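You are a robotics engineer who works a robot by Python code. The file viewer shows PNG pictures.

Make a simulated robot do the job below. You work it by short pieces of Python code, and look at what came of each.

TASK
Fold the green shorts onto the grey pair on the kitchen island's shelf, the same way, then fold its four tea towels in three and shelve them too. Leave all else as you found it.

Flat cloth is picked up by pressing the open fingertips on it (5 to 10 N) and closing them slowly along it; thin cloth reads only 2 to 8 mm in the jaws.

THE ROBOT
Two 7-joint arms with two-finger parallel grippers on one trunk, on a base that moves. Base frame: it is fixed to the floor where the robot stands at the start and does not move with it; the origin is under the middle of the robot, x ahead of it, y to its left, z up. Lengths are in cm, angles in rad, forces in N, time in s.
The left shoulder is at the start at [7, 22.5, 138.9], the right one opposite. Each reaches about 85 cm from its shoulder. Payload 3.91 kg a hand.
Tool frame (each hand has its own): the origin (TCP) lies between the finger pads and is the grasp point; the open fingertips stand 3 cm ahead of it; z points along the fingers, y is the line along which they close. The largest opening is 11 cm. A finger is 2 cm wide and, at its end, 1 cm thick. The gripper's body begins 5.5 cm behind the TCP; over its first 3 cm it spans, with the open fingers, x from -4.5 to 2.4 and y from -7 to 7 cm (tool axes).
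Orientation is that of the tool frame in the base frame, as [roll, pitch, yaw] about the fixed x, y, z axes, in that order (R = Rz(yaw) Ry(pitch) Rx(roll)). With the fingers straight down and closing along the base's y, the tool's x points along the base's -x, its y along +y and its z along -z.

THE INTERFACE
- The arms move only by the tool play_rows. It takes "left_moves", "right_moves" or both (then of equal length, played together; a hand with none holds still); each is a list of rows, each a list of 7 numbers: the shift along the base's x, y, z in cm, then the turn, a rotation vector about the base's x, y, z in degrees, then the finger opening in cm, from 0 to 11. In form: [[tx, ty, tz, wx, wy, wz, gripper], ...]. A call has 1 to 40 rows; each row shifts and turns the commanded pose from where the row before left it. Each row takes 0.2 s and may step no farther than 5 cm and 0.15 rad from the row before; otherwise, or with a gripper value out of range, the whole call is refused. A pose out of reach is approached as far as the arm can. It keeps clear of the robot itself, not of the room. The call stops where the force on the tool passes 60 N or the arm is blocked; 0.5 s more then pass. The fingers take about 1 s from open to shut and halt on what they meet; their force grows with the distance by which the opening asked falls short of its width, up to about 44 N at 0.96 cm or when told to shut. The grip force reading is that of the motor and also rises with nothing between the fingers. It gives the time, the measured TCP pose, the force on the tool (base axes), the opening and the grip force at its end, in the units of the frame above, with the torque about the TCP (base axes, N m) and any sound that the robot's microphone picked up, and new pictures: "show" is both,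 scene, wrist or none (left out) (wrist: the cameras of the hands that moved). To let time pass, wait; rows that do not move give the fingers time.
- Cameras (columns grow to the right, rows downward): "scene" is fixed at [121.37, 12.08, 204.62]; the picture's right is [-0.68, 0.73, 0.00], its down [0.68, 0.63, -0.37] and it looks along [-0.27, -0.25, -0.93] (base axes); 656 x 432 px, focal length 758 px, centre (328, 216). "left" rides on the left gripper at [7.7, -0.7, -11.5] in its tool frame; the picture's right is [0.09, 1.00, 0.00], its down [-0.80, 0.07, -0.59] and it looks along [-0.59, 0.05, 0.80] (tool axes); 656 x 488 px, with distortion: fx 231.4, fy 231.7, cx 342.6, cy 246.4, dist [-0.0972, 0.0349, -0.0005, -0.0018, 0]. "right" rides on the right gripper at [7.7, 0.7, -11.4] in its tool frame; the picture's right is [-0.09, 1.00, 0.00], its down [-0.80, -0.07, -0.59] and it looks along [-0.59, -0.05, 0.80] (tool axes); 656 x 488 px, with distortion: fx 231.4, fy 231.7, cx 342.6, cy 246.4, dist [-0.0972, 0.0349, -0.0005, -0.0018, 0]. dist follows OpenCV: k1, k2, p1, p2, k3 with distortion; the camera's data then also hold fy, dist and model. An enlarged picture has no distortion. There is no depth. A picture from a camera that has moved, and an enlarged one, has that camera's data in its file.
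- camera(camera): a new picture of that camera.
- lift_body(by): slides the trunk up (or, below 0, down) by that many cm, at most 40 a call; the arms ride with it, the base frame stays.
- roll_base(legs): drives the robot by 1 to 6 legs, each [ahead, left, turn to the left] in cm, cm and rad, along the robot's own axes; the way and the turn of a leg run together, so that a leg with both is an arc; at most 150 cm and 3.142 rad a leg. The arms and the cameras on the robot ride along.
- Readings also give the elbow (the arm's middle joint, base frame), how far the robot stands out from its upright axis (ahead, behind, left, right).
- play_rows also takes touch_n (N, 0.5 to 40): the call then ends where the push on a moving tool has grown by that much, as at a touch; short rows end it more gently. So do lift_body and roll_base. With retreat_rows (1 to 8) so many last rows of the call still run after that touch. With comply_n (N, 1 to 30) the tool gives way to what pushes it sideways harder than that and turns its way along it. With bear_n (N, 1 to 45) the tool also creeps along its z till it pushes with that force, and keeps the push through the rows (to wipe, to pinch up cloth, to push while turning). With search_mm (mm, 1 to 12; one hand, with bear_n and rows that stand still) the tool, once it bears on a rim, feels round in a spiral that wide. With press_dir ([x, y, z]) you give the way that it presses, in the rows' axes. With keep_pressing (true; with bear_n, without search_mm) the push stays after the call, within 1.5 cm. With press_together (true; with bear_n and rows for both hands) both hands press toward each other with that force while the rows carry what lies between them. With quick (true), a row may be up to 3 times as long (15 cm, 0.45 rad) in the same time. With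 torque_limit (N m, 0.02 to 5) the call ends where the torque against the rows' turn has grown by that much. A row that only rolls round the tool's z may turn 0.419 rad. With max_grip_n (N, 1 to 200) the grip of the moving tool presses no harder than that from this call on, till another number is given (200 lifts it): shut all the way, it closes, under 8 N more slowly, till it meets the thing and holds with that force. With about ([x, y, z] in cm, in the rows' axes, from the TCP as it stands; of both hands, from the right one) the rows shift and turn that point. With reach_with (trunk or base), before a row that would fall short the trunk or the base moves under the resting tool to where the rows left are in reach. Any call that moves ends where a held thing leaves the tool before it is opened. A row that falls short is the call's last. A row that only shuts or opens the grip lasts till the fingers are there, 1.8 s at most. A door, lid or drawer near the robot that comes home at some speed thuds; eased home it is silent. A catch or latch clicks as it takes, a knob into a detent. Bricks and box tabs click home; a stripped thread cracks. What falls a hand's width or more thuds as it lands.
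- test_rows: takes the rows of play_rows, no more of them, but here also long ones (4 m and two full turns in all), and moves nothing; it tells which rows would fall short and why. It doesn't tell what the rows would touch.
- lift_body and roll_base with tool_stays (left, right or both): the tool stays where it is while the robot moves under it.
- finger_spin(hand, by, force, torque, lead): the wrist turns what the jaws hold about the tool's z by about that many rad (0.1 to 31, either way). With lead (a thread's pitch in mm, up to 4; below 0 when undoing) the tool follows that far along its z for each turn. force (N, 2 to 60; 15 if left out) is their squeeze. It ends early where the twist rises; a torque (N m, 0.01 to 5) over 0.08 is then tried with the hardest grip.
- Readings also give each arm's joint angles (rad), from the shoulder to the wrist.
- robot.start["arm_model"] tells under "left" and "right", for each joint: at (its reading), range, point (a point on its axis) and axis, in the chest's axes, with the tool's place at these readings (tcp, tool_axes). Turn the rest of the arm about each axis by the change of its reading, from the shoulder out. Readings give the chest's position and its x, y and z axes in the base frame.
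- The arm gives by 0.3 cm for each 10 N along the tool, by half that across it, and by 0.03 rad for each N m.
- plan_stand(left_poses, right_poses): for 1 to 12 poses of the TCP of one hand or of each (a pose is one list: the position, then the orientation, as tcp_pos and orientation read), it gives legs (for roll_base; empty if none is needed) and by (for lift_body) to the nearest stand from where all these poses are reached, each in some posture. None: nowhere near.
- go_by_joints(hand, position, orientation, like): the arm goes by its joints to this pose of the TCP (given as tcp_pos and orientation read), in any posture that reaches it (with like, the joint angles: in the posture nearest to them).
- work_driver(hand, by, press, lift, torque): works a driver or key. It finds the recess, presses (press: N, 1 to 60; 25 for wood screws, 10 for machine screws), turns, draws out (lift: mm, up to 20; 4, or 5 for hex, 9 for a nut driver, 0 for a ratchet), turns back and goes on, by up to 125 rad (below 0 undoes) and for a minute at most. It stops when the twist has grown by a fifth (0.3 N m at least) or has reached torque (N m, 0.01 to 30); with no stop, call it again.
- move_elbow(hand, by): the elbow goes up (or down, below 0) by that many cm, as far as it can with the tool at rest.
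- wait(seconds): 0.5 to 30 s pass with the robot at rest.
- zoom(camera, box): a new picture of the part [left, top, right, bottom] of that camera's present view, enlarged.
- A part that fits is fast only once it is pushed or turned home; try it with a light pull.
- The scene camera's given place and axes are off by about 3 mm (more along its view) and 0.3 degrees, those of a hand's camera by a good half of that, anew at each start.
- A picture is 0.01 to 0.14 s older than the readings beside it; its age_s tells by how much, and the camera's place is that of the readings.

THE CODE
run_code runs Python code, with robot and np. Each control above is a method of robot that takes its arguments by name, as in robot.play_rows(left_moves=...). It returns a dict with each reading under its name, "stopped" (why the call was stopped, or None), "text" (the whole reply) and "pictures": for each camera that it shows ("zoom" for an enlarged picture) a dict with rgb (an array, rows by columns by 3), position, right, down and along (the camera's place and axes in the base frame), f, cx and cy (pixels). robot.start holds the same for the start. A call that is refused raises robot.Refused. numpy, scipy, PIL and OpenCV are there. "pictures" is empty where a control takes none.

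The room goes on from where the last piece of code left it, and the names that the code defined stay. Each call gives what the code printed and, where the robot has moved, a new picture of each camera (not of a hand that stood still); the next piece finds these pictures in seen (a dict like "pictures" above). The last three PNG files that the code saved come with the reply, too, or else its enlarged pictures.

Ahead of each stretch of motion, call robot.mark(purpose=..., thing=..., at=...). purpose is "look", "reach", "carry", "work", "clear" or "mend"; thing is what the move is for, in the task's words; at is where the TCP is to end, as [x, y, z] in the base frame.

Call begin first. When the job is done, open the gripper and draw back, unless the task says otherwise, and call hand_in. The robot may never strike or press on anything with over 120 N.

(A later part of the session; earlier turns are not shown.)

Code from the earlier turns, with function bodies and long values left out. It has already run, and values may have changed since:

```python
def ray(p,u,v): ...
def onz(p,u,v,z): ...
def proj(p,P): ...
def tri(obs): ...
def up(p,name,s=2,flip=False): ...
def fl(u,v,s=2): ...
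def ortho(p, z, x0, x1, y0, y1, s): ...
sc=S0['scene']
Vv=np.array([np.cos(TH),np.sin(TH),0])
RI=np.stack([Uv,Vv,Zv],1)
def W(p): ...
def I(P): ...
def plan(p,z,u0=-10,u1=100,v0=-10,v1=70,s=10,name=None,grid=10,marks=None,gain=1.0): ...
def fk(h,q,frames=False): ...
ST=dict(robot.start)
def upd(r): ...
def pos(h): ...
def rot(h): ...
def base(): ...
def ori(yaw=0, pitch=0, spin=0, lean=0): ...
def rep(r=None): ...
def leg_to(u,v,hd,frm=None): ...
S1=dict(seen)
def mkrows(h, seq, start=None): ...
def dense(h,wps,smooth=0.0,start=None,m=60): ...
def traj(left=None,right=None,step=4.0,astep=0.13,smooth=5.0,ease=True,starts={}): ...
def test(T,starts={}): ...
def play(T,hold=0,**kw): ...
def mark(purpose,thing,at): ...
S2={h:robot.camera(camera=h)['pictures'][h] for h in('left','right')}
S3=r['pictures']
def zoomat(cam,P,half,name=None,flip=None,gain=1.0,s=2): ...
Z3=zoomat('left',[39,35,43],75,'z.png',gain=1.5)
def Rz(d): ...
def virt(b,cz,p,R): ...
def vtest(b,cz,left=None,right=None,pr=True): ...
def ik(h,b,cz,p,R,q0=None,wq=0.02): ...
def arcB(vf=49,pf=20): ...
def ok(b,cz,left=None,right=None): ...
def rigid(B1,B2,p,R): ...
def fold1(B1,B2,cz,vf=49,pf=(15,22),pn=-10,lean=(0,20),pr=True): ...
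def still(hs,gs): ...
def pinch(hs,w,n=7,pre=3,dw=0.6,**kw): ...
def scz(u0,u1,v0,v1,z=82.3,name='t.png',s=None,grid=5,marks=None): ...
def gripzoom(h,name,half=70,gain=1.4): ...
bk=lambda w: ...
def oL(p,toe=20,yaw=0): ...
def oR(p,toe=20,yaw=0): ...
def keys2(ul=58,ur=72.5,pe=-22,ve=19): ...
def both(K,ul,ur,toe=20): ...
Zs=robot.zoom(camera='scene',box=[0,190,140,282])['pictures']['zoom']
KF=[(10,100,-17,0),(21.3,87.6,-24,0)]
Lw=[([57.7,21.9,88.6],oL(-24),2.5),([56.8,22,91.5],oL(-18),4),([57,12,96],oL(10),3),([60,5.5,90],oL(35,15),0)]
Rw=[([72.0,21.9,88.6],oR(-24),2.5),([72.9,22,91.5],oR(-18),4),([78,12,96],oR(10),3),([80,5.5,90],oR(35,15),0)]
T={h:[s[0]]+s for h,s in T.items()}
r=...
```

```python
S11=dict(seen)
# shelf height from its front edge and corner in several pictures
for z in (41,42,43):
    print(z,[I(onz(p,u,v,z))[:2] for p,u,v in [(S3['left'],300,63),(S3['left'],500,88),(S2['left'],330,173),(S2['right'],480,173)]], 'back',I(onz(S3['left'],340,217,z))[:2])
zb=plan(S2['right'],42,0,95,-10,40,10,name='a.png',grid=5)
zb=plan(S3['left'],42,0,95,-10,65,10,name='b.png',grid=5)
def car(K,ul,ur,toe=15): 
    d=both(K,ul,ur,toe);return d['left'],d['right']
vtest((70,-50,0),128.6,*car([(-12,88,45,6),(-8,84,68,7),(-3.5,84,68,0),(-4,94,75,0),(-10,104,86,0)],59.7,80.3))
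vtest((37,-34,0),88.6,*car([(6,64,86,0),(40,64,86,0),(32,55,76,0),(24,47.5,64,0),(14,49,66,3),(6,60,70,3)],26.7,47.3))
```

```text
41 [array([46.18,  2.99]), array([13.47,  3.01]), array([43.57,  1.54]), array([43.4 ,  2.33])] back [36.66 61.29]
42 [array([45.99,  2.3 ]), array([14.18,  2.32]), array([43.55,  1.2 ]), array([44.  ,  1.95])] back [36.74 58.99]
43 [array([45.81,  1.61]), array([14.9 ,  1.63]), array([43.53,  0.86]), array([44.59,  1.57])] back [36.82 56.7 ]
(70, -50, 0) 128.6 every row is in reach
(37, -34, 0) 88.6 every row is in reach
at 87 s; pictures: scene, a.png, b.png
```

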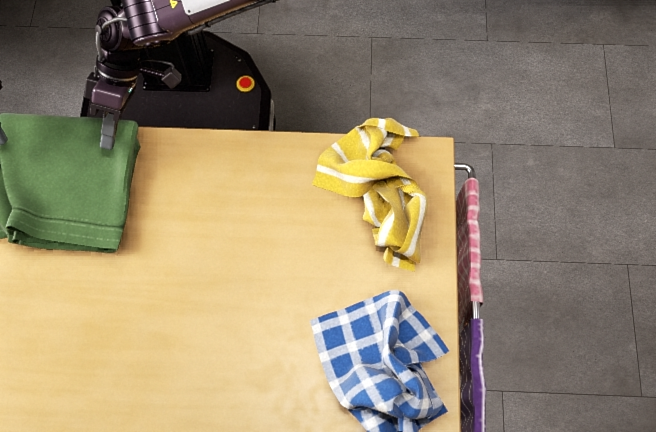

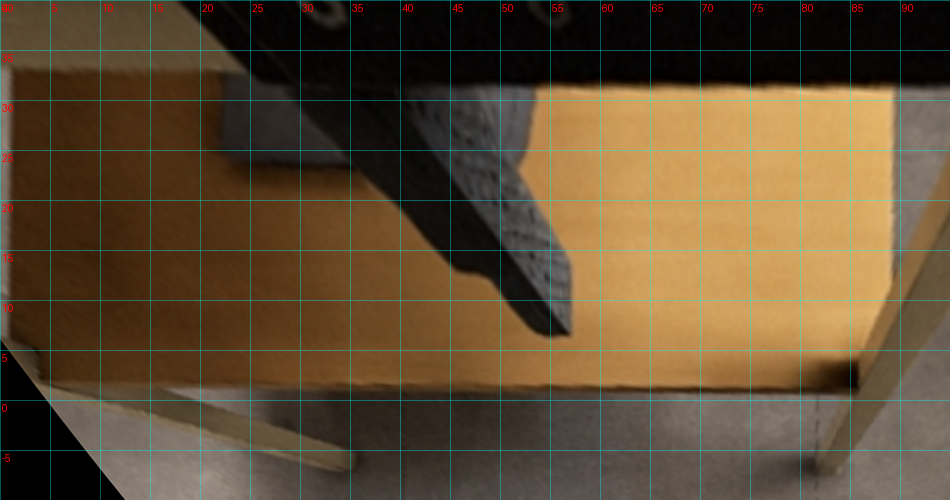

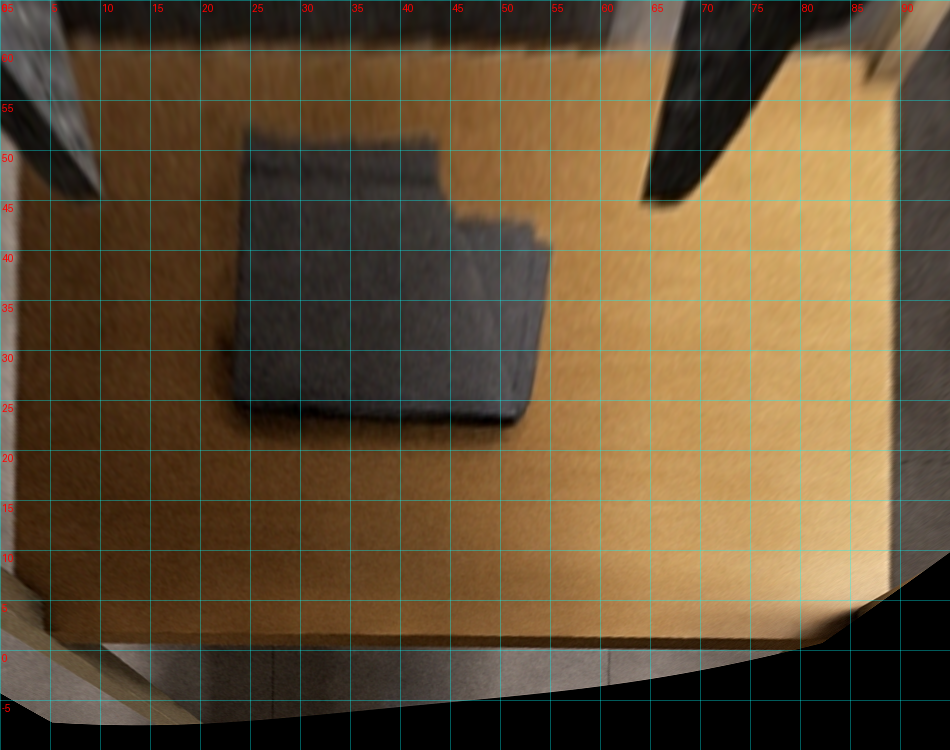

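```python
mark('work','green shorts: slide the fold over the edge',[60,0.8,86.3])
r=play(traj(left=[([60,5.5,86.9],None,0)],right=[([79.3,5.5,86.9],None,0)],step=2));rep(r)
d=-Vv*1.2
rows=[[0,0,0,0,0,0,0]]*5+[[*map(float,d*k),0,0,0,0] for k in (.5,1,1,1,.5)]+[[0,0,0,0,0,0,0]]
r=upd(robot.play_rows(left_moves=rows,right_moves=rows,bear_n=4,press_dir=[0,0,-1]));rep(r)
scz(45,85,-12,30,z=83.5)
```

```text
stopped: None
left [59.94  5.48 86.93] z [ 0.26  0.55 -0.79] y [-0.    0.82  0.57] F [-1.29 -1.66  0.9 ] w 0.0 g 34.1 elb [ 24.03  -7.44 120.2 ] q [1.234, 0.757, -2.037, 2.073, -0.283, -0.892, 0.628]
right [79.24  5.51 86.93] z [-0.26  0.55 -0.79] y [-0.   -0.82 -0.57] F [ 0.39 -0.47  0.4 ] w 0.0 g 33.7 elb [113.31 -13.46 121.7 ] q [1.204, 1.035, -2.056, 2.135, -0.122, -0.744, 0.36]
base [ 66.08 -35.77   0.24] chest z 128.6 t 88.0
stopped: None
left [60.    0.77 86.  ] z [ 0.26  0.55 -0.79] y [-0.    0.82  0.57] F [-1.55 -1.97  1.3 ] w 0.0 g 34.0 elb [ 23.92  -7.87 119.3 ] q [1.203, 0.759, -2.161, 2.15, -0.063, -0.995, 0.499]
right [79.26  0.82 85.87] z [-0.27  0.56 -0.78] y [-0.   -0.81 -0.58] F [-0.95  2.12  4.9 ] w 0.0 g 33.8 elb [113.94 -15.18 120.7 ] q [1.115, 1.072, -2.147, 2.206, 0.134, -0.806, 0.154]
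base [ 66.08 -35.77   0.24] chest z 128.61 t 90.5
at 91 s; pictures: scene, right, left, t.png
```

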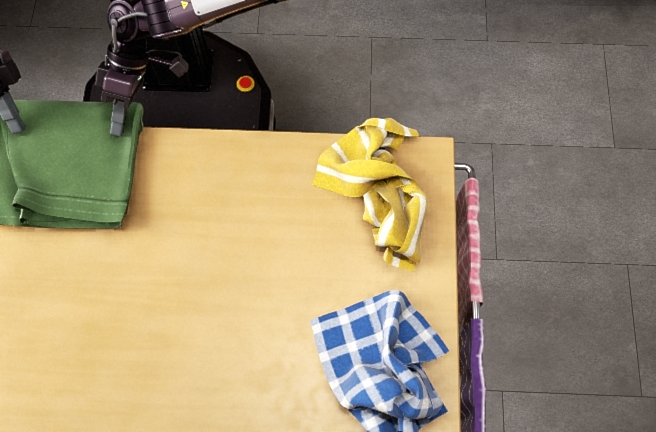

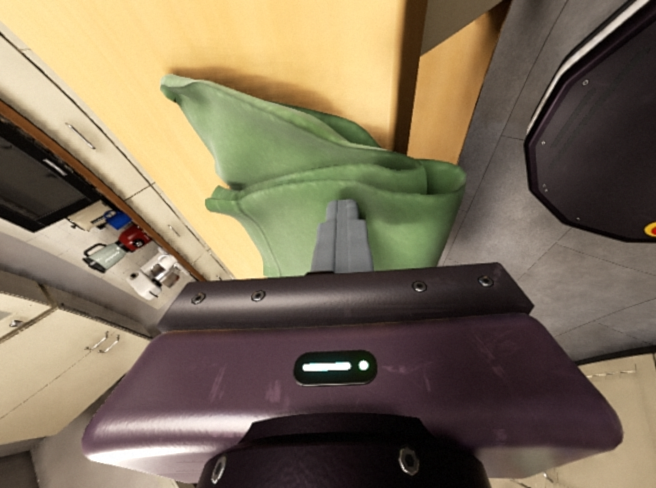

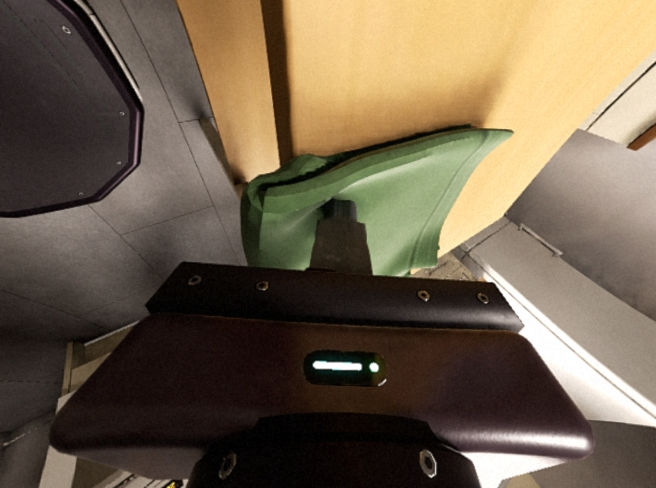

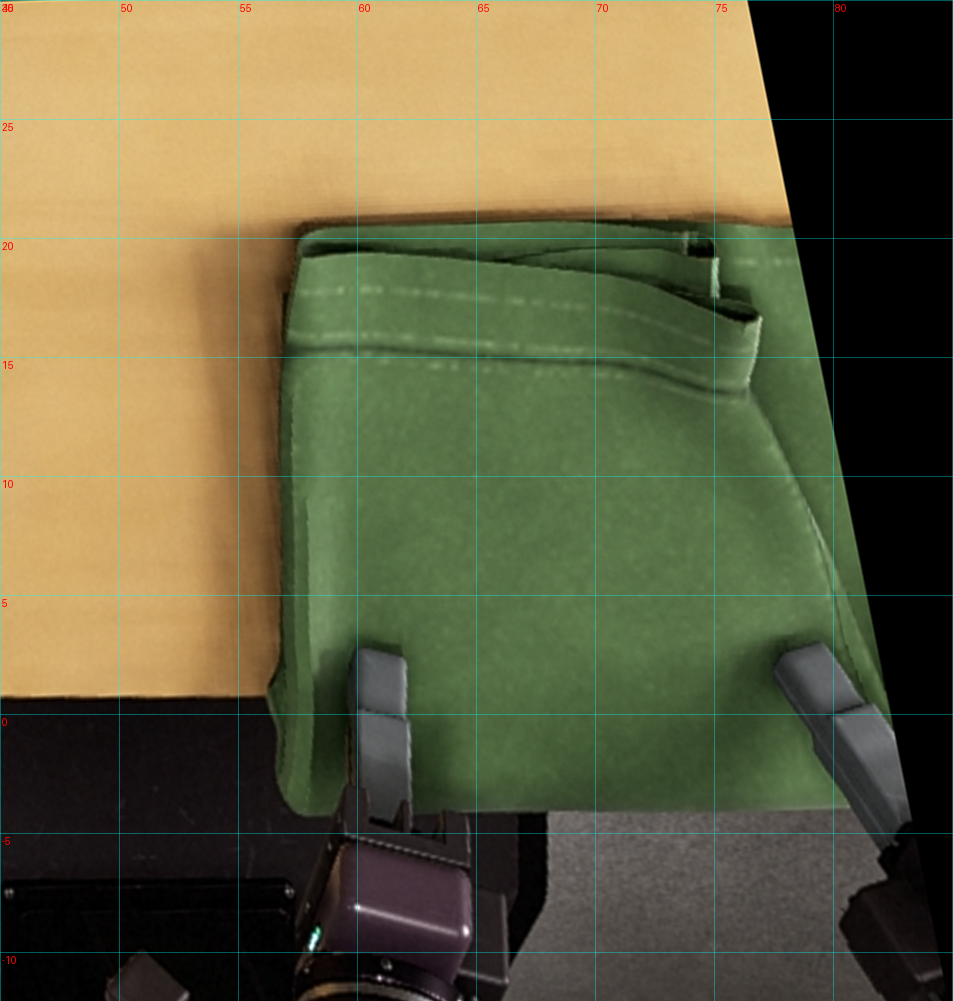

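```python
d=-Vv*0.55
rows=[[*map(float,d),0,0,0,0]]*2+[[0,0,0,0,0,0,0]]
r=upd(robot.play_rows(left_moves=rows,right_moves=rows,bear_n=4,press_dir=[0,0,-1]))
mark('reach','green shorts: the fold',[59.7,-3.6,83.6])
r=play(traj(**both([(-0.5,89.5,40,0),(1,90,50,3)],59.7,79.5,15),step=3,smooth=2));rep(r)
r=upd(robot.roll_base(legs=[leg_to(69.5,-50,0)]));rep(r)
T=traj(**both([(-11,86,64,7),(-8.5,84,70,7)],59.7,79.8,15),step=3.5,smooth=3);r=test(T)
if 'every' in r['text']:
    r=play(T);rep(r)
```

```text
stopped: None
left [59.66  0.95 89.84] z [ 0.26  0.73 -0.63] y [0.01 0.65 0.76] F [-0.44 -2.52 -0.8 ] w 3.0 g 0.0 elb [ 28.2   -4.55 119.7 ] q [1.279, 0.571, -2.555, 2.185, 1.009, -1.127, -0.23]
right [79.53  1.01 89.8 ] z [-0.26  0.73 -0.63] y [ 0.01 -0.65 -0.76] F [-0.11 -1.36 -1.6 ] w 3.0 g 0.0 elb [114.1 -17.3 118.4] q [0.916, 1.084, -2.155, 2.265, 0.782, -0.789, -0.466]
base [ 66.08 -35.77   0.24] chest z 128.66 t 93.4
stopped: None
left [ 63.12 -13.19  89.84] z [ 0.26  0.74 -0.62] y [0.01 0.64 0.77] F [-2.19 -1.95 -0.5 ] w 3.0 g 0.0 elb [ 31.78 -18.53 119.6 ] q [1.279, 0.562, -2.559, 2.18, 1.025, -1.129, -0.237]
right [ 82.96 -13.29  89.79] z [-0.25  0.73 -0.63] y [ 0.01 -0.65 -0.76] F [ 0.09 -1.13 -0.5 ] w 3.0 g 0.1 elb [117.44 -31.72 118.4 ] q [0.916, 1.084, -2.155, 2.265, 0.78, -0.789, -0.464]
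base [ 68.8  -50.22  -0.34] chest z 128.67 t 95.3
TEST every row is in reach
stopped: None
left [59.63 -8.53 83.99] z [ 0.26  0.91 -0.33] y [-0.    0.34  0.94] F [-2.27 -3.58 -0.8 ] w 7.0 g 0.0 elb [ 31.4  -24.52 110.6 ] q [0.846, 0.583, -2.361, 1.721, 1.379, -0.696, -0.586]
right [79.76 -8.53 84.  ] z [-0.26  0.91 -0.33] y [ 0.   -0.34 -0.94] F [-1.34 -0.03  0.  ] w 7.0 g 0.0 elb [110.09 -29.39 109.4 ] q [0.661, 0.716, -2.087, 1.758, 1.22, -0.532, -0.663]
base [ 68.8  -50.22  -0.34] chest z 128.75 t 96.6
at 97 s; pictures: scene, right, left
```

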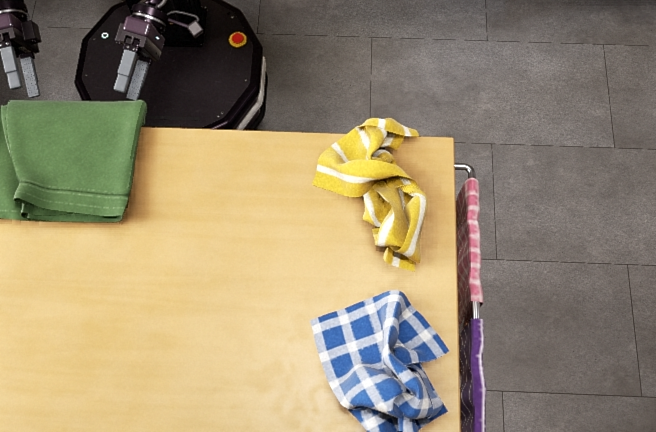

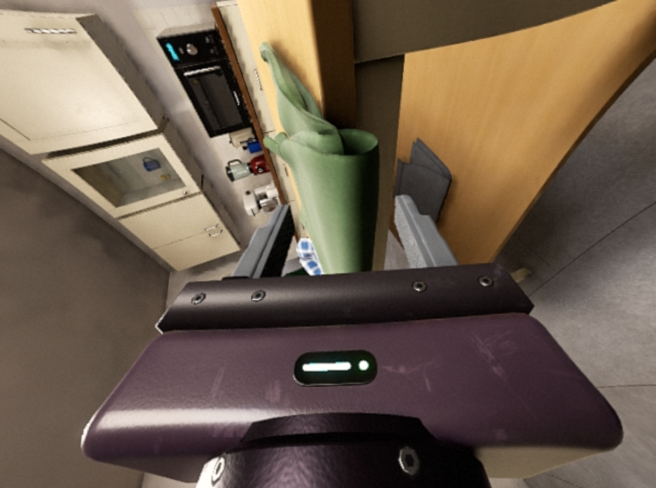

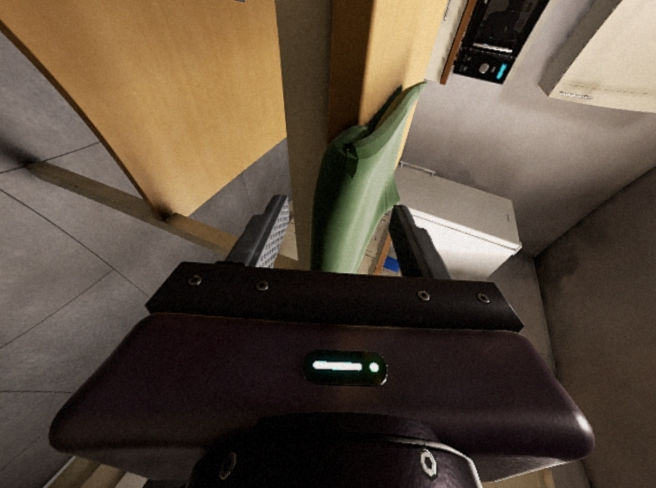

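```python
T=traj(**both([(-3.2,83.6,70,7)],59.7,79.6,15),step=2)
T2=traj(**both([(-3.1,84.0,70,0)],59.7,79.6,15),step=2,starts={h:T[h][-1] for h in T})
T={h:T[h]+T2[h] for h in T}
r=play(T,hold=1);rep(r)
gripzoom('left','a.png',110);gripzoom('right','b.png',110);
```

```text
stopped: None
left [59.77 -3.14 84.02] z [ 0.26  0.91 -0.33] y [0.   0.34 0.94] F [-2.41 -3.59 -0.7 ] w 0.88 g 44.2 elb [ 29.73 -25.85 110.7 ] q [0.801, 0.66, -2.114, 1.669, 1.091, -0.618, -0.499]
right [79.55 -3.36 83.94] z [-0.26  0.91 -0.33] y [-0.   -0.34 -0.94] F [-0.56 -4.65 -1.1 ] w 1.45 g 43.5 elb [109.75 -27.78 110.2 ] q [0.735, 0.702, -2.025, 1.679, 1.051, -0.557, -0.527]
base [ 68.8  -50.22  -0.34] chest z 128.66 t 99.0
at 99 s; pictures: scene, right, left, a.png, b.png
```

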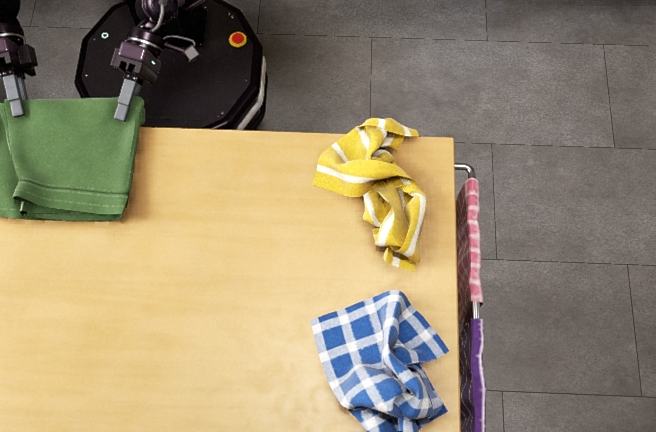

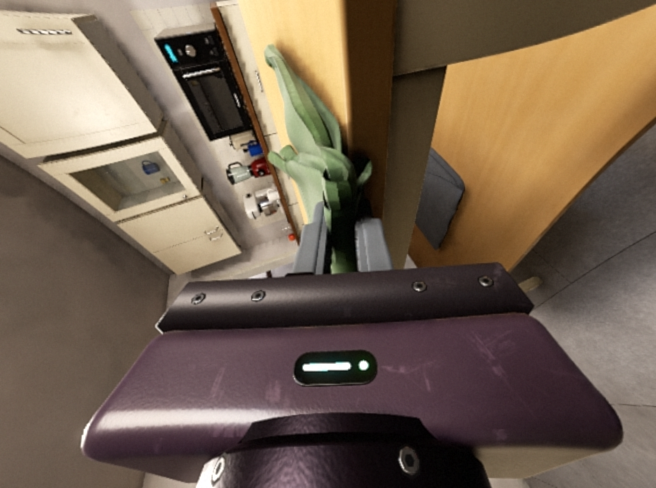

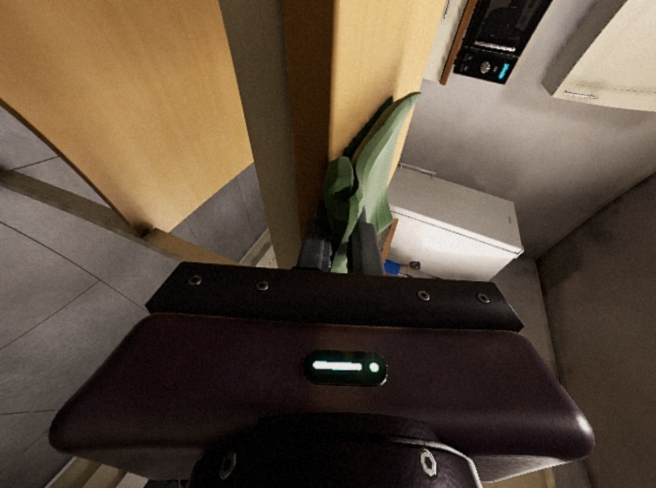

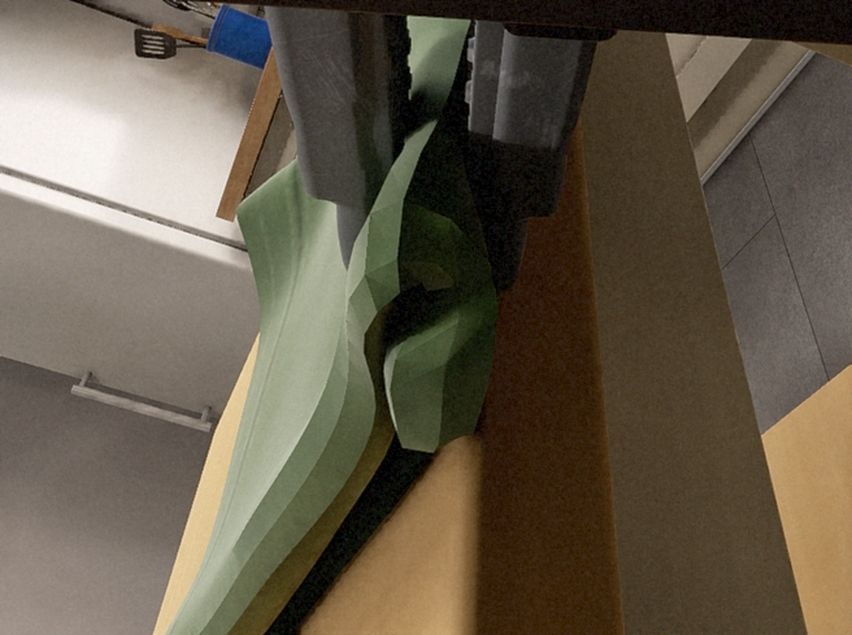

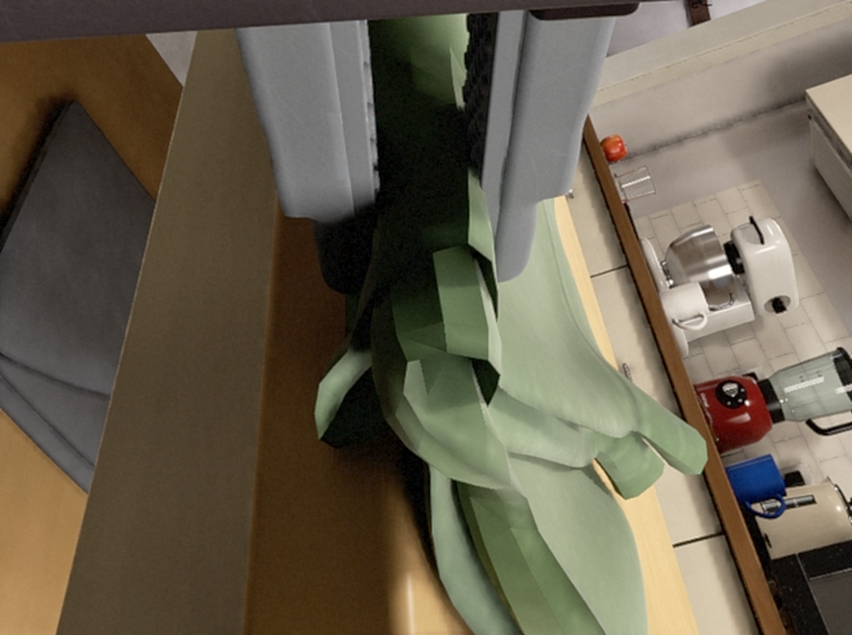

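```python
mark('carry','green shorts onto the grey pair',[26.7,24,47.5])
T=traj(**both([(-3.5,94,76,0),(-7,104,86,0)],59.7,79.7,15),step=3);r=test(T)
if 'every' in r['text']:
    r=play(T,hold=2);rep(r)
    S12=r['pictures']
```

```text
TEST every row is in reach
stopped: None
left [ 59.72  -6.9  104.03] z [ 0.26  0.96 -0.07] y [-0.    0.07  1.  ] F [-1.56 -4.45 -3.9 ] w 0.84 g 44.3 elb [ 24.48 -33.08 111.  ] q [0.518, 0.901, -1.696, 2.269, 1.258, -0.421, -1.21]
right [ 79.75  -6.71 104.05] z [-0.26  0.96 -0.07] y [ 0.   -0.07 -1.  ] F [-0.82 -0.35 -2.  ] w 1.39 g 41.3 elb [114.64 -33.15 112.1 ] q [0.567, 0.932, -1.737, 2.269, 1.255, -0.421, -1.175]
base [ 68.8  -50.22  -0.34] chest z 128.68 t 102.0
at 102 s; pictures: scene, right, left
```

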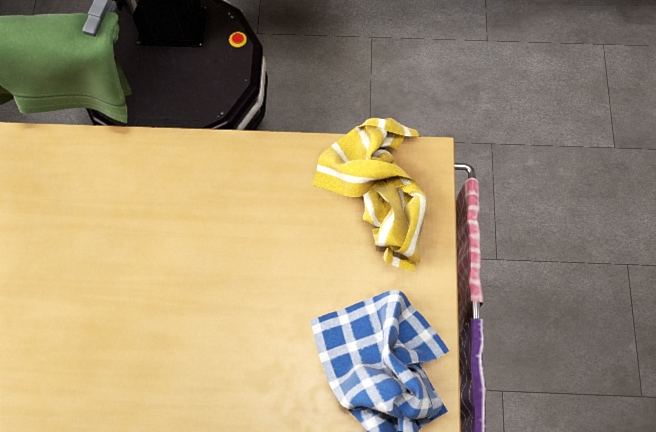

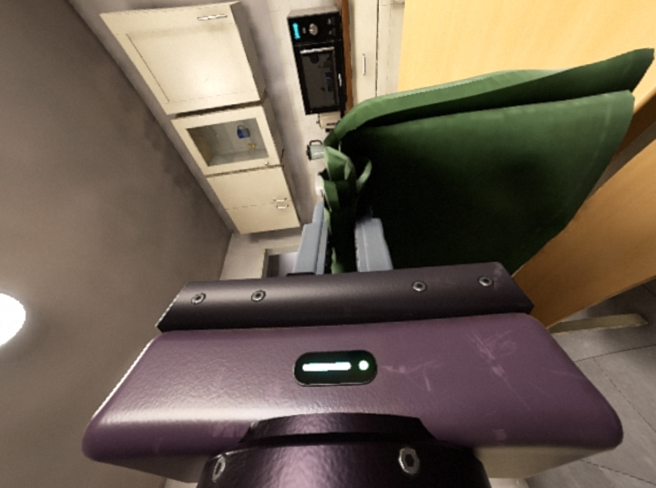

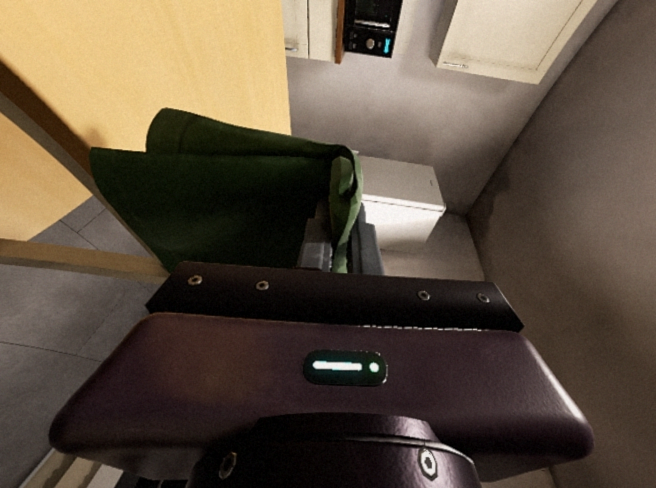

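```python
Zs=robot.zoom(camera='scene',box=[0,0,200,132])['pictures']['zoom'];up({'rgb':(255*(Zs['rgb']/255.)**(1/1.4)).astype(np.uint8)},'t.png',1.6)
X,e=tri([(sc,127,124),(S12['left'],91,149)]);print('hem L',I(X),e)
for u,v in [(165,108),(146,150)]:
    o,d=ray(S12['left'],u,v);o=I(o);d=d@RI;print(o+d*(56.5-o[0])/d[0])
for u,v,uu in [(650,49,86),(632,91,85)]:
    o,d=ray(S12['right'],u,v);o=I(o);d=d@RI;print(o,d,[o+d*(x-o[0])/d[0] for x in (78,81,84)])
# apron's lower edge
for p,uv in [(S3['left'],[(60,260),(560,293)]),(S1['right'],[fl(1000,396),fl(1300,380)])]:
    for u,v in uv:
        o,d=ray(p,u,v);o=I(o);d=d@RI;print('apron',o+d*(1.5-o[1])/d[1])
```

```text
Traceback (most recent call last):
  File "code51", line 3, in <module>
    X,e=tri([(sc,127,124),(S12['left'],91,149)]);print('hem L',I(X),e)
                           ~~~^^^^^^^^
KeyError: 'left'
at 104 s; pictures: t.png
```

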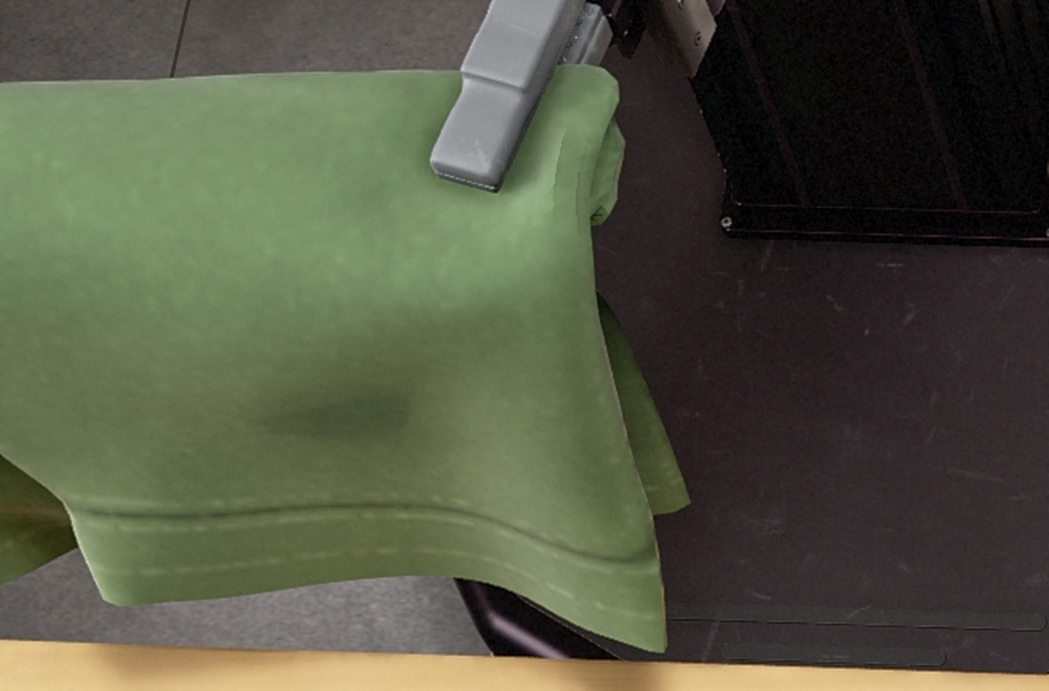

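```python
def snap(): return {h:robot.camera(camera=h)['pictures'][h] for h in('left','right','scene')}
S12=snap()
X,e=tri([(sc,131.5,96),(S12['left'],91,149)]);print('hem L',I(X),e)
X,e=tri([(sc,127,124),(S12['left'],165,108)]);print('waist L',I(X),e)
for u,v,uu in [(650,49,86),(632,91,85)]:
    o,d=ray(S12['right'],u,v);o=I(o);d=d@RI;print(o,d,[o+d*(x-o[0])/d[0] for x in (81,84,86)])
for p,uv in [(S3['left'],[(60,260),(560,293)]),(S1['right'],[fl(1000,396),fl(1300,380)])]:
    for u,v in uv:
        o,d=ray(p,u,v);o=I(o);d=d@RI;print('apron',o+d*(1.5-o[1])/d[1])
up(S12['left'],'a.png',1.5,True);up(S12['right'],'b.png',1.5,True)
```

```text
hem L [58.03 -3.61 86.73] [0.08, 0.08]
waist L [57.63  2.75 88.01] [0.09, 0.09]
[ 90.19 -15.83 104.01] [-0.19  0.62 -0.76] [array([81.  , 14.73, 66.21]), array([84.  ,  4.76, 78.55]), array([86.  , -1.89, 86.78])]
[ 90.19 -15.83 104.01] [-0.25  0.58 -0.77] [array([81.  ,  5.51, 75.8 ]), array([84.  , -1.46, 85.01]), array([86.  , -6.1 , 91.15])]
apron [66.91  1.5  73.96]
apron [12.75  1.5  74.23]
apron [18.4   1.5  74.96]
apron [40.43  1.5  74.43]
at 104 s; pictures: a.png, b.png
```

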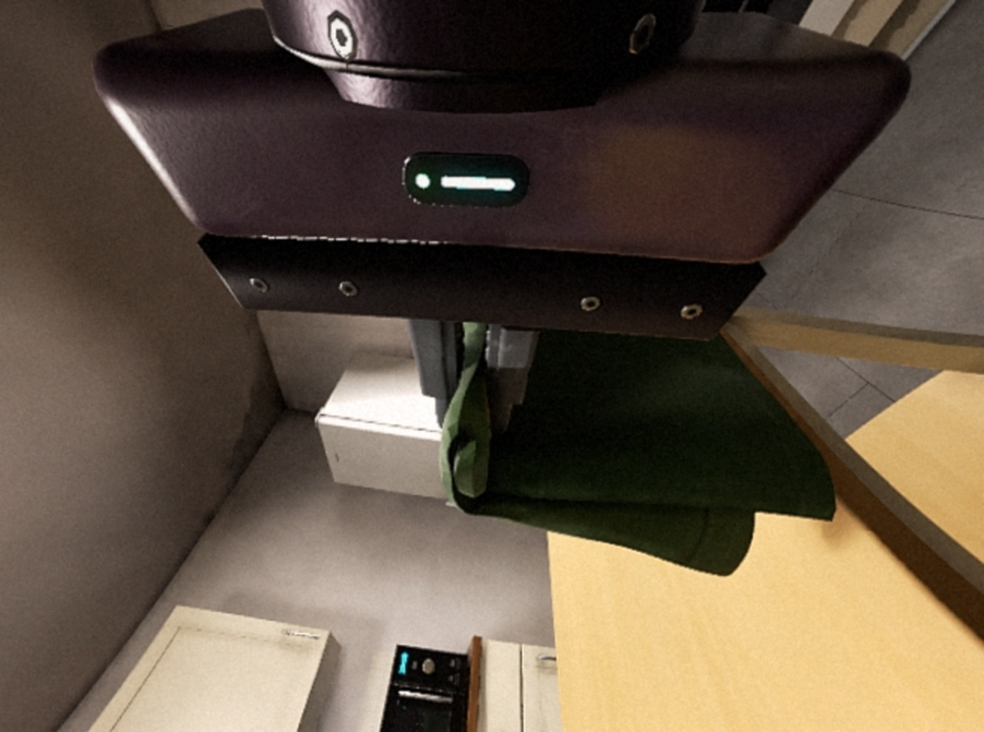

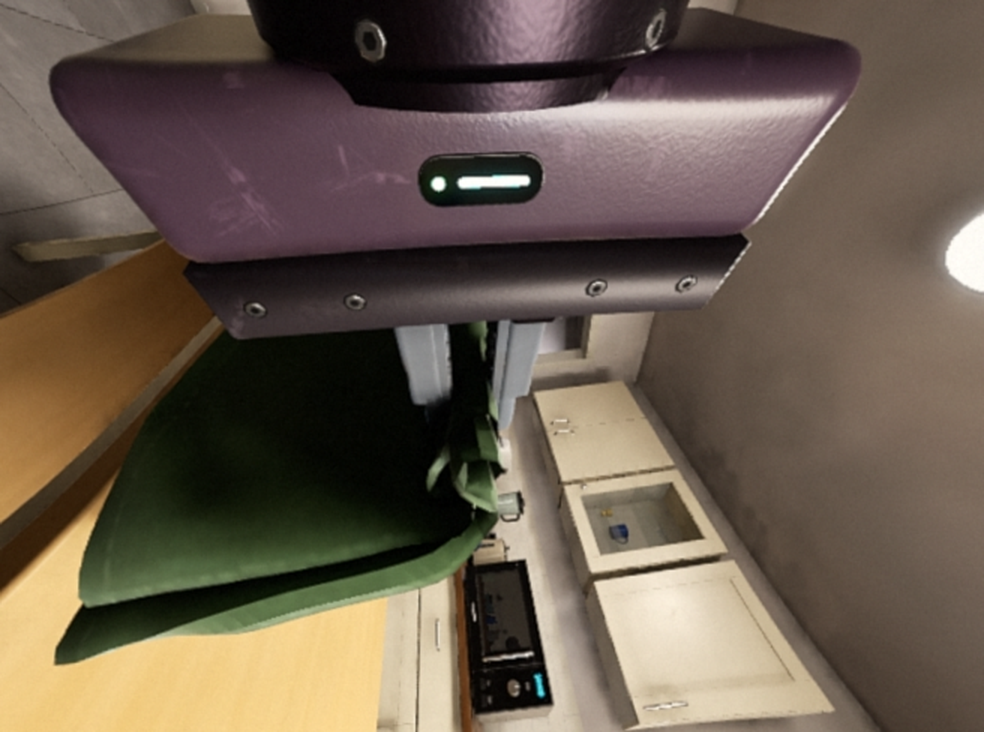

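```python
r=upd(robot.roll_base(legs=[leg_to(36.3,-56.5,0)]));rep(r)
r=upd(robot.lift_body(by=-40));rep(r)
T=traj(**both([(6,63.7,90,0)],26.9,46.9,15),step=3);r=test(T)
```

```text
stopped: None
left [ 26.87 -13.21 104.  ] z [ 0.26  0.96 -0.07] y [-0.    0.07  1.  ] F [-1.86 -3.41 -2.5 ] w 0.84 g 43.8 elb [ -8.27 -39.56 111.  ] q [0.518, 0.899, -1.696, 2.267, 1.258, -0.419, -1.21]
right [ 46.88 -12.94 104.05] z [-0.26  0.96 -0.07] y [ 0.   -0.07 -1.  ] F [-1.31  0.46 -2.9 ] w 1.39 g 41.7 elb [ 81.85 -39.2  112.1 ] q [0.567, 0.932, -1.737, 2.269, 1.257, -0.421, -1.175]
base [ 36.56 -55.97  -0.11] chest z 128.67 t 107.3
stopped: None
left [ 26.93 -13.27  64.04] z [ 0.26  0.96 -0.07] y [-0.    0.07  1.  ] F [-2.65 -4.18 -3.1 ] w 0.84 g 43.8 elb [ -8.13 -39.54  71.  ] q [0.517, 0.897, -1.693, 2.265, 1.257, -0.419, -1.21]
right [ 46.91 -12.98  64.12] z [-0.26  0.96 -0.07] y [ 0.   -0.07 -1.  ] F [-0.64  0.94 -1.5 ] w 1.39 g 41.8 elb [ 81.85 -39.2   72.1 ] q [0.565, 0.932, -1.735, 2.267, 1.253, -0.421, -1.175]
base [ 36.56 -55.97  -0.11] chest z 88.74 t 112.9
TEST every row is in reach
at 113 s; pictures: scene, right, left
```

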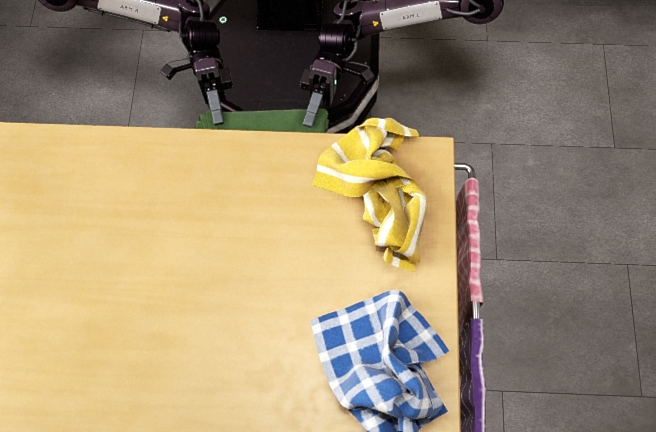

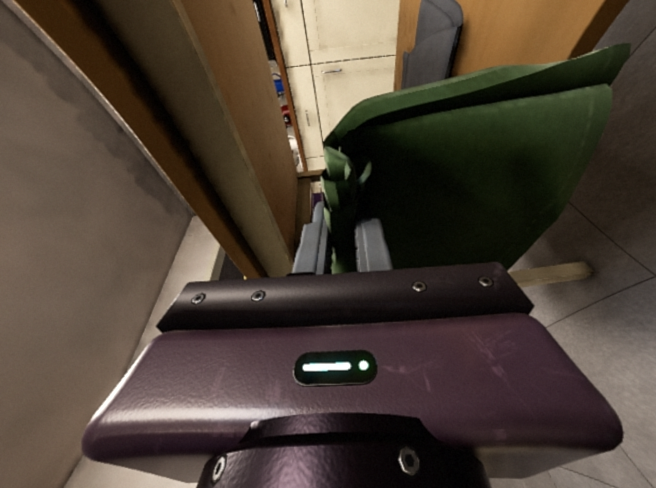

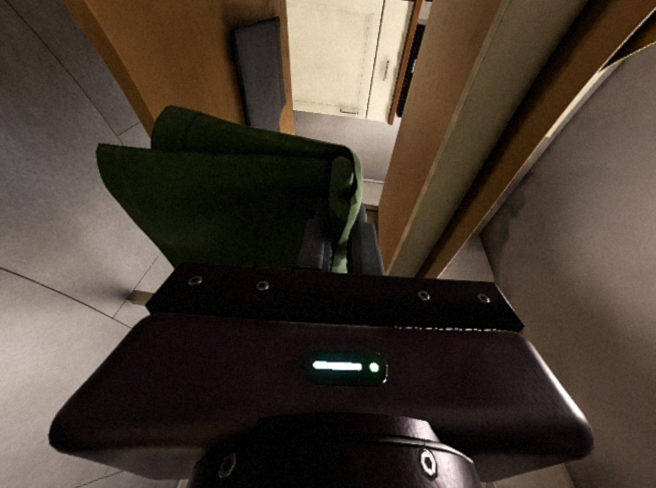

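```python
T=traj(**both([(14,64.2,91,0)],26.9,46.9,15),step=3);r=test(T)
if 'every' in r['text']:
    r=play(T);rep(r)
def links(h):
    cp=np.array(ST['chest position']);ca=np.array(ST['chest axes']).T
    P,Rt,pts,ax=fk(h,ST[h+'_joint angles'],True)
    return I(np.vstack([pts[[1,3,4,5]],P])@ca.T+cp)
print(links('left'));print(links('right'))
```

```text
TEST every row is in reach
stopped: None
left [26.89 14.01 64.16] z [0.26 0.97 0.02] y [-0.   -0.02  1.  ] F [-2.2  -4.43 -4.1 ] w 0.84 g 44.0 elb [ -1.5  -29.16  72.6 ] q [0.89, 0.607, -1.436, 1.436, 0.607, -0.365, -0.552]
right [46.91 14.   64.14] z [-0.26  0.97  0.01] y [-0.    0.01 -1.  ] F [-0.84 -1.91 -1.9 ] w 1.28 g 36.5 elb [ 75.1  -29.09  73.4 ] q [0.92, 0.632, -1.477, 1.443, 0.609, -0.37, -0.513]
base [ 36.56 -55.97  -0.11] chest z 88.61 t 116.5
[[ 13.9  -49.37  88.6 ]
 [ -1.56 -29.2   72.55]
 [ 17.9  -10.86  62.49]
 [ 21.93  -4.72  64.02]
 [ 26.87  13.61  64.39]]
[[ 58.9  -49.39  88.64]
 [ 75.04 -29.12  73.38]
 [ 55.87 -10.83  62.7 ]
 [ 51.75  -4.73  64.13]
 [ 46.78  13.61  64.42]]
at 117 s; pictures: scene, right, left
```

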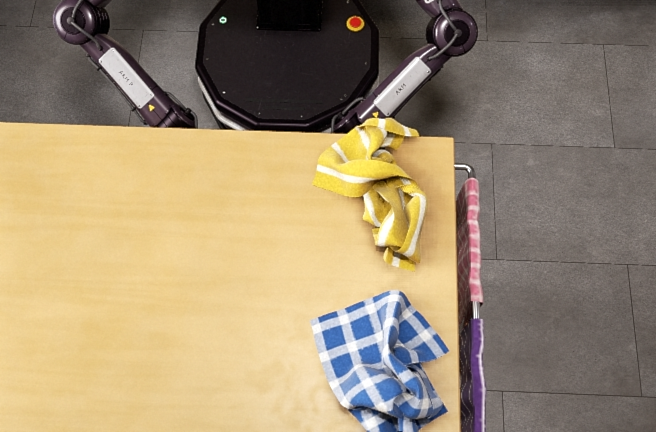

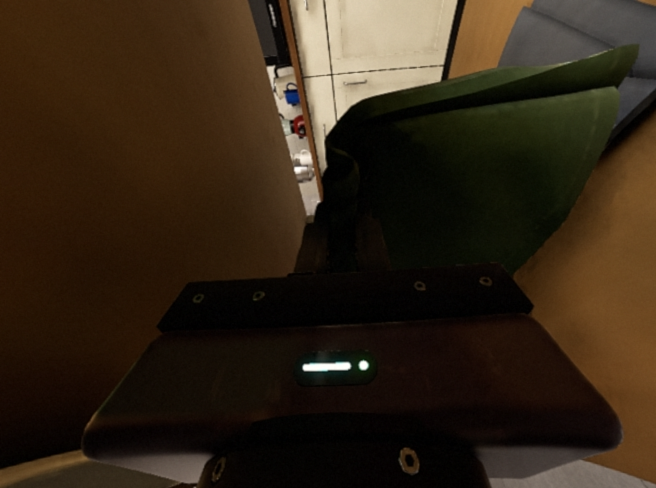

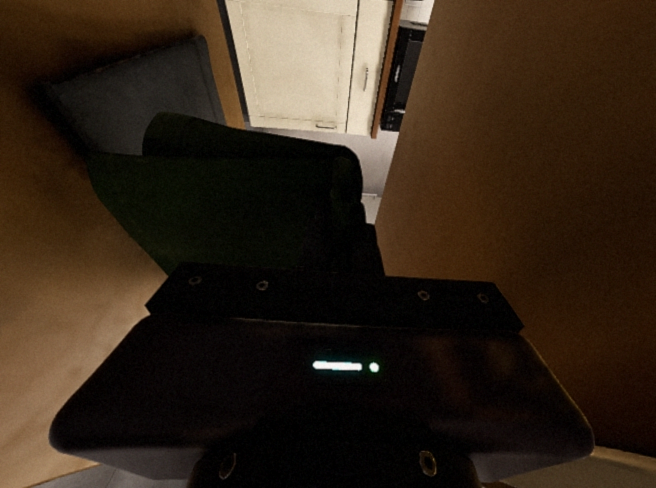

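```python
S13=snap()
r=upd(robot.move_elbow(hand='left',by=-12));r=upd(robot.move_elbow(hand='right',by=-12));rep(r)
print(links('left'));print(links('right'))
def bright(p,name,s=1.8,g=2.0,flip=True): up({'rgb':(255*(p['rgb']/255.)**(1/g)).astype(np.uint8)},name,s,flip)
za=robot.zoom(camera='left',box=[20,15,280,208])['pictures']['zoom'];bright(za,'a.png',1.6,2.0,False)
zb=robot.zoom(camera='right',box=[440,0,656,161])['pictures']['zoom'];bright(zb,'b.png',1.6,2.0,False)
```

```text
stopped: None
left [26.82 14.08 64.18] z [0.26 0.97 0.02] y [-0.   -0.02  1.  ] F [-2.03 -3.   -2.6 ] w 0.84 g 44.2 elb [  9.72 -38.35  61.1 ] q [0.318, 0.169, -0.398, 1.473, 0.08, -0.14, -1.316]
right [46.9  13.99 64.06] z [-0.26  0.97  0.02] y [ 0.    0.02 -1.  ] F [-1.23  0.26 -3.  ] w 1.28 g 36.5 elb [ 65.71 -37.78  61.8 ] q [0.347, 0.258, -0.49, 1.477, 0.141, -0.141, -1.215]
base [ 36.56 -55.97  -0.11] chest z 88.7 t 122.6
[[ 13.91 -49.42  88.69]
 [  9.64 -38.41  61.04]
 [ 19.61 -11.7   62.92]
 [ 21.79  -4.62  64.07]
 [ 26.7   13.72  64.44]]
[[ 58.91 -49.43  88.73]
 [ 65.67 -37.86  61.81]
 [ 54.04 -11.79  62.81]
 [ 51.75  -4.74  63.95]
 [ 46.82  13.61  64.33]]
at 123 s; pictures: scene, a.png, b.png
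```

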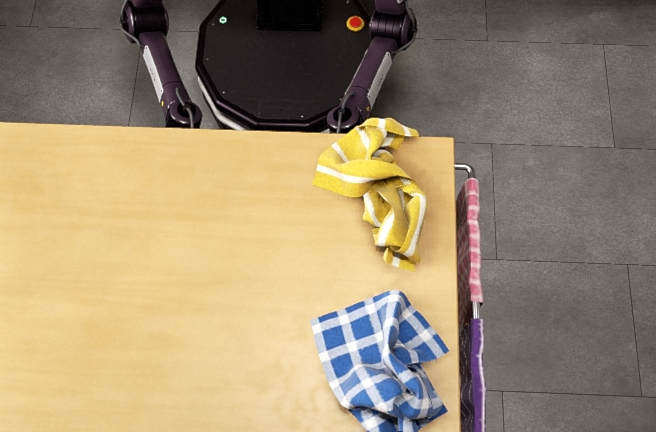

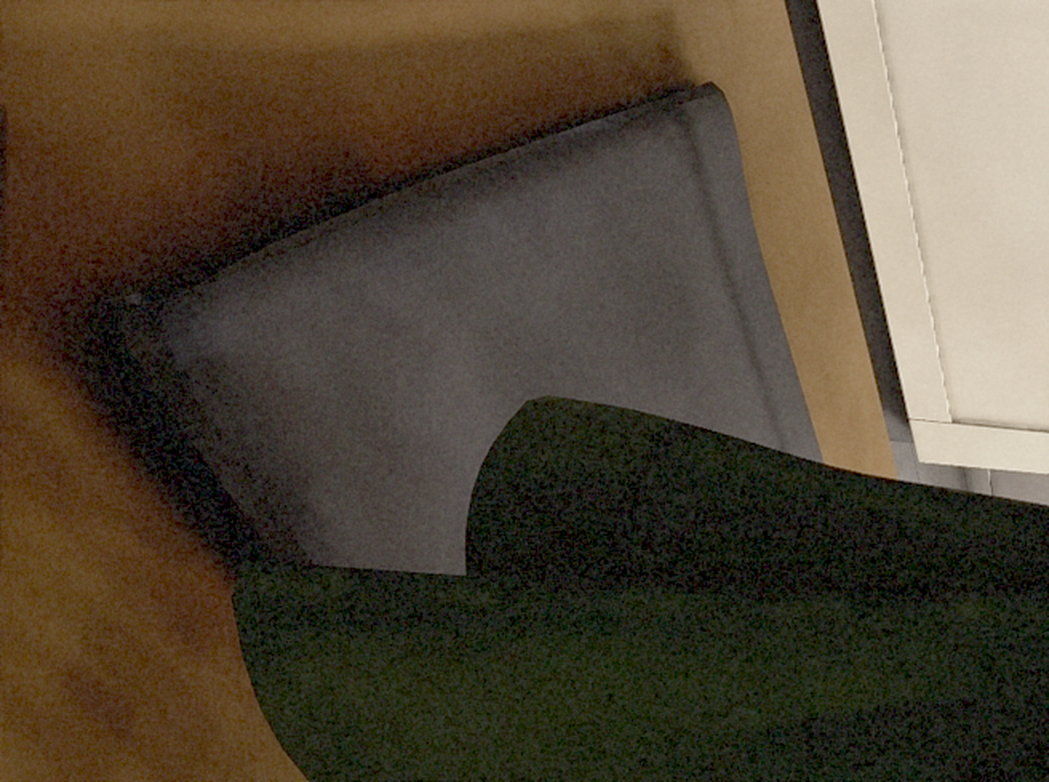

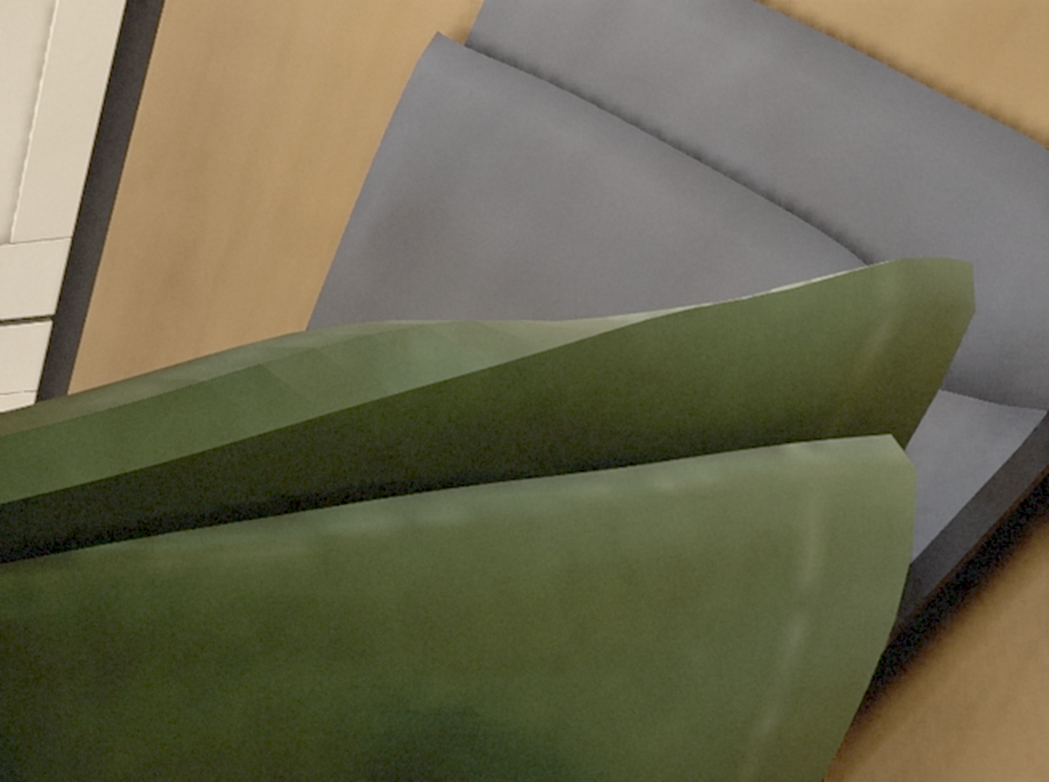

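```python
for a,b in [((712,83),(312,244)),((135,300),(83,634))]:
    X,e=tri([(za,a[0]/1.6,a[1]/1.6),(Z3,*fl(*b))]);print(I(X),e)
X,e=tri([(zb,440/1.6,33/1.6),(Z3,*fl(1050,415))]);print(I(X),e)
X,e=tri([(zb,1047/1.6,410/1.6),(Z3,*fl(1083,765))]);print(I(X),e)
# green hem corners: same spot in the camera at two places does not triangulate; use the known u
for u,v in [(972,262),(905,440),(915,500)]:
    o,d=ray(zb,u/1.6,v/1.6);o=I(o);d=d@RI;print([o+d*(x-o[0])/d[0] for x in (50,51.5,53)])
```

```text
[24.24 51.66 41.94] [0.24, 0.24]
[23.51 24.02 42.78] [0.13, 0.13]
[53.2  41.61 42.37] [0.14, 0.14]
[50.99 21.91 43.11] [0.07, 0.07]
[array([50.  , 32.35, 34.81]), array([51.5 , 26.75, 40.59]), array([53.  , 21.15, 46.38])]
[array([50.  , 23.97, 42.41]), array([51.5 , 20.08, 46.65]), array([53.  , 16.19, 50.89])]
[array([50.  , 21.84, 43.89]), array([51.5 , 18.39, 47.82]), array([53.  , 14.93, 51.76])]
at 123 s; pictures: none, as the robot has not moved
```

```python
b=base()
r=upd(robot.roll_base(legs=[leg_to(b[0]+0.2,b[1]+27.5,b[2])]));rep(r)
S14=snap();bright(S14['left'],'a.png',1.6,2,False);bright(S14['right'],'b.png',1.6,2,False)
```

```text
stopped: None
left [26.67 41.6  64.12] z [0.26 0.97 0.02] y [-0.   -0.02  1.  ] F [-3.01 -3.22 -2.8 ] w 0.84 g 44.3 elb [  9.69 -10.98  61.1 ] q [0.314, 0.171, -0.398, 1.478, 0.08, -0.141, -1.316]
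right [46.73 41.61 64.01] z [-0.26  0.96  0.02] y [ 0.    0.02 -1.  ] F [-0.62  0.66 -3.2 ] w 1.28 g 36.4 elb [ 65.88 -10.17  61.8 ] q [0.347, 0.26, -0.492, 1.482, 0.141, -0.143, -1.215]
base [ 36.64 -28.81   0.12] chest z 88.7 t 125.0
at 125 s; pictures: scene, right, left, a.png, b.png
```

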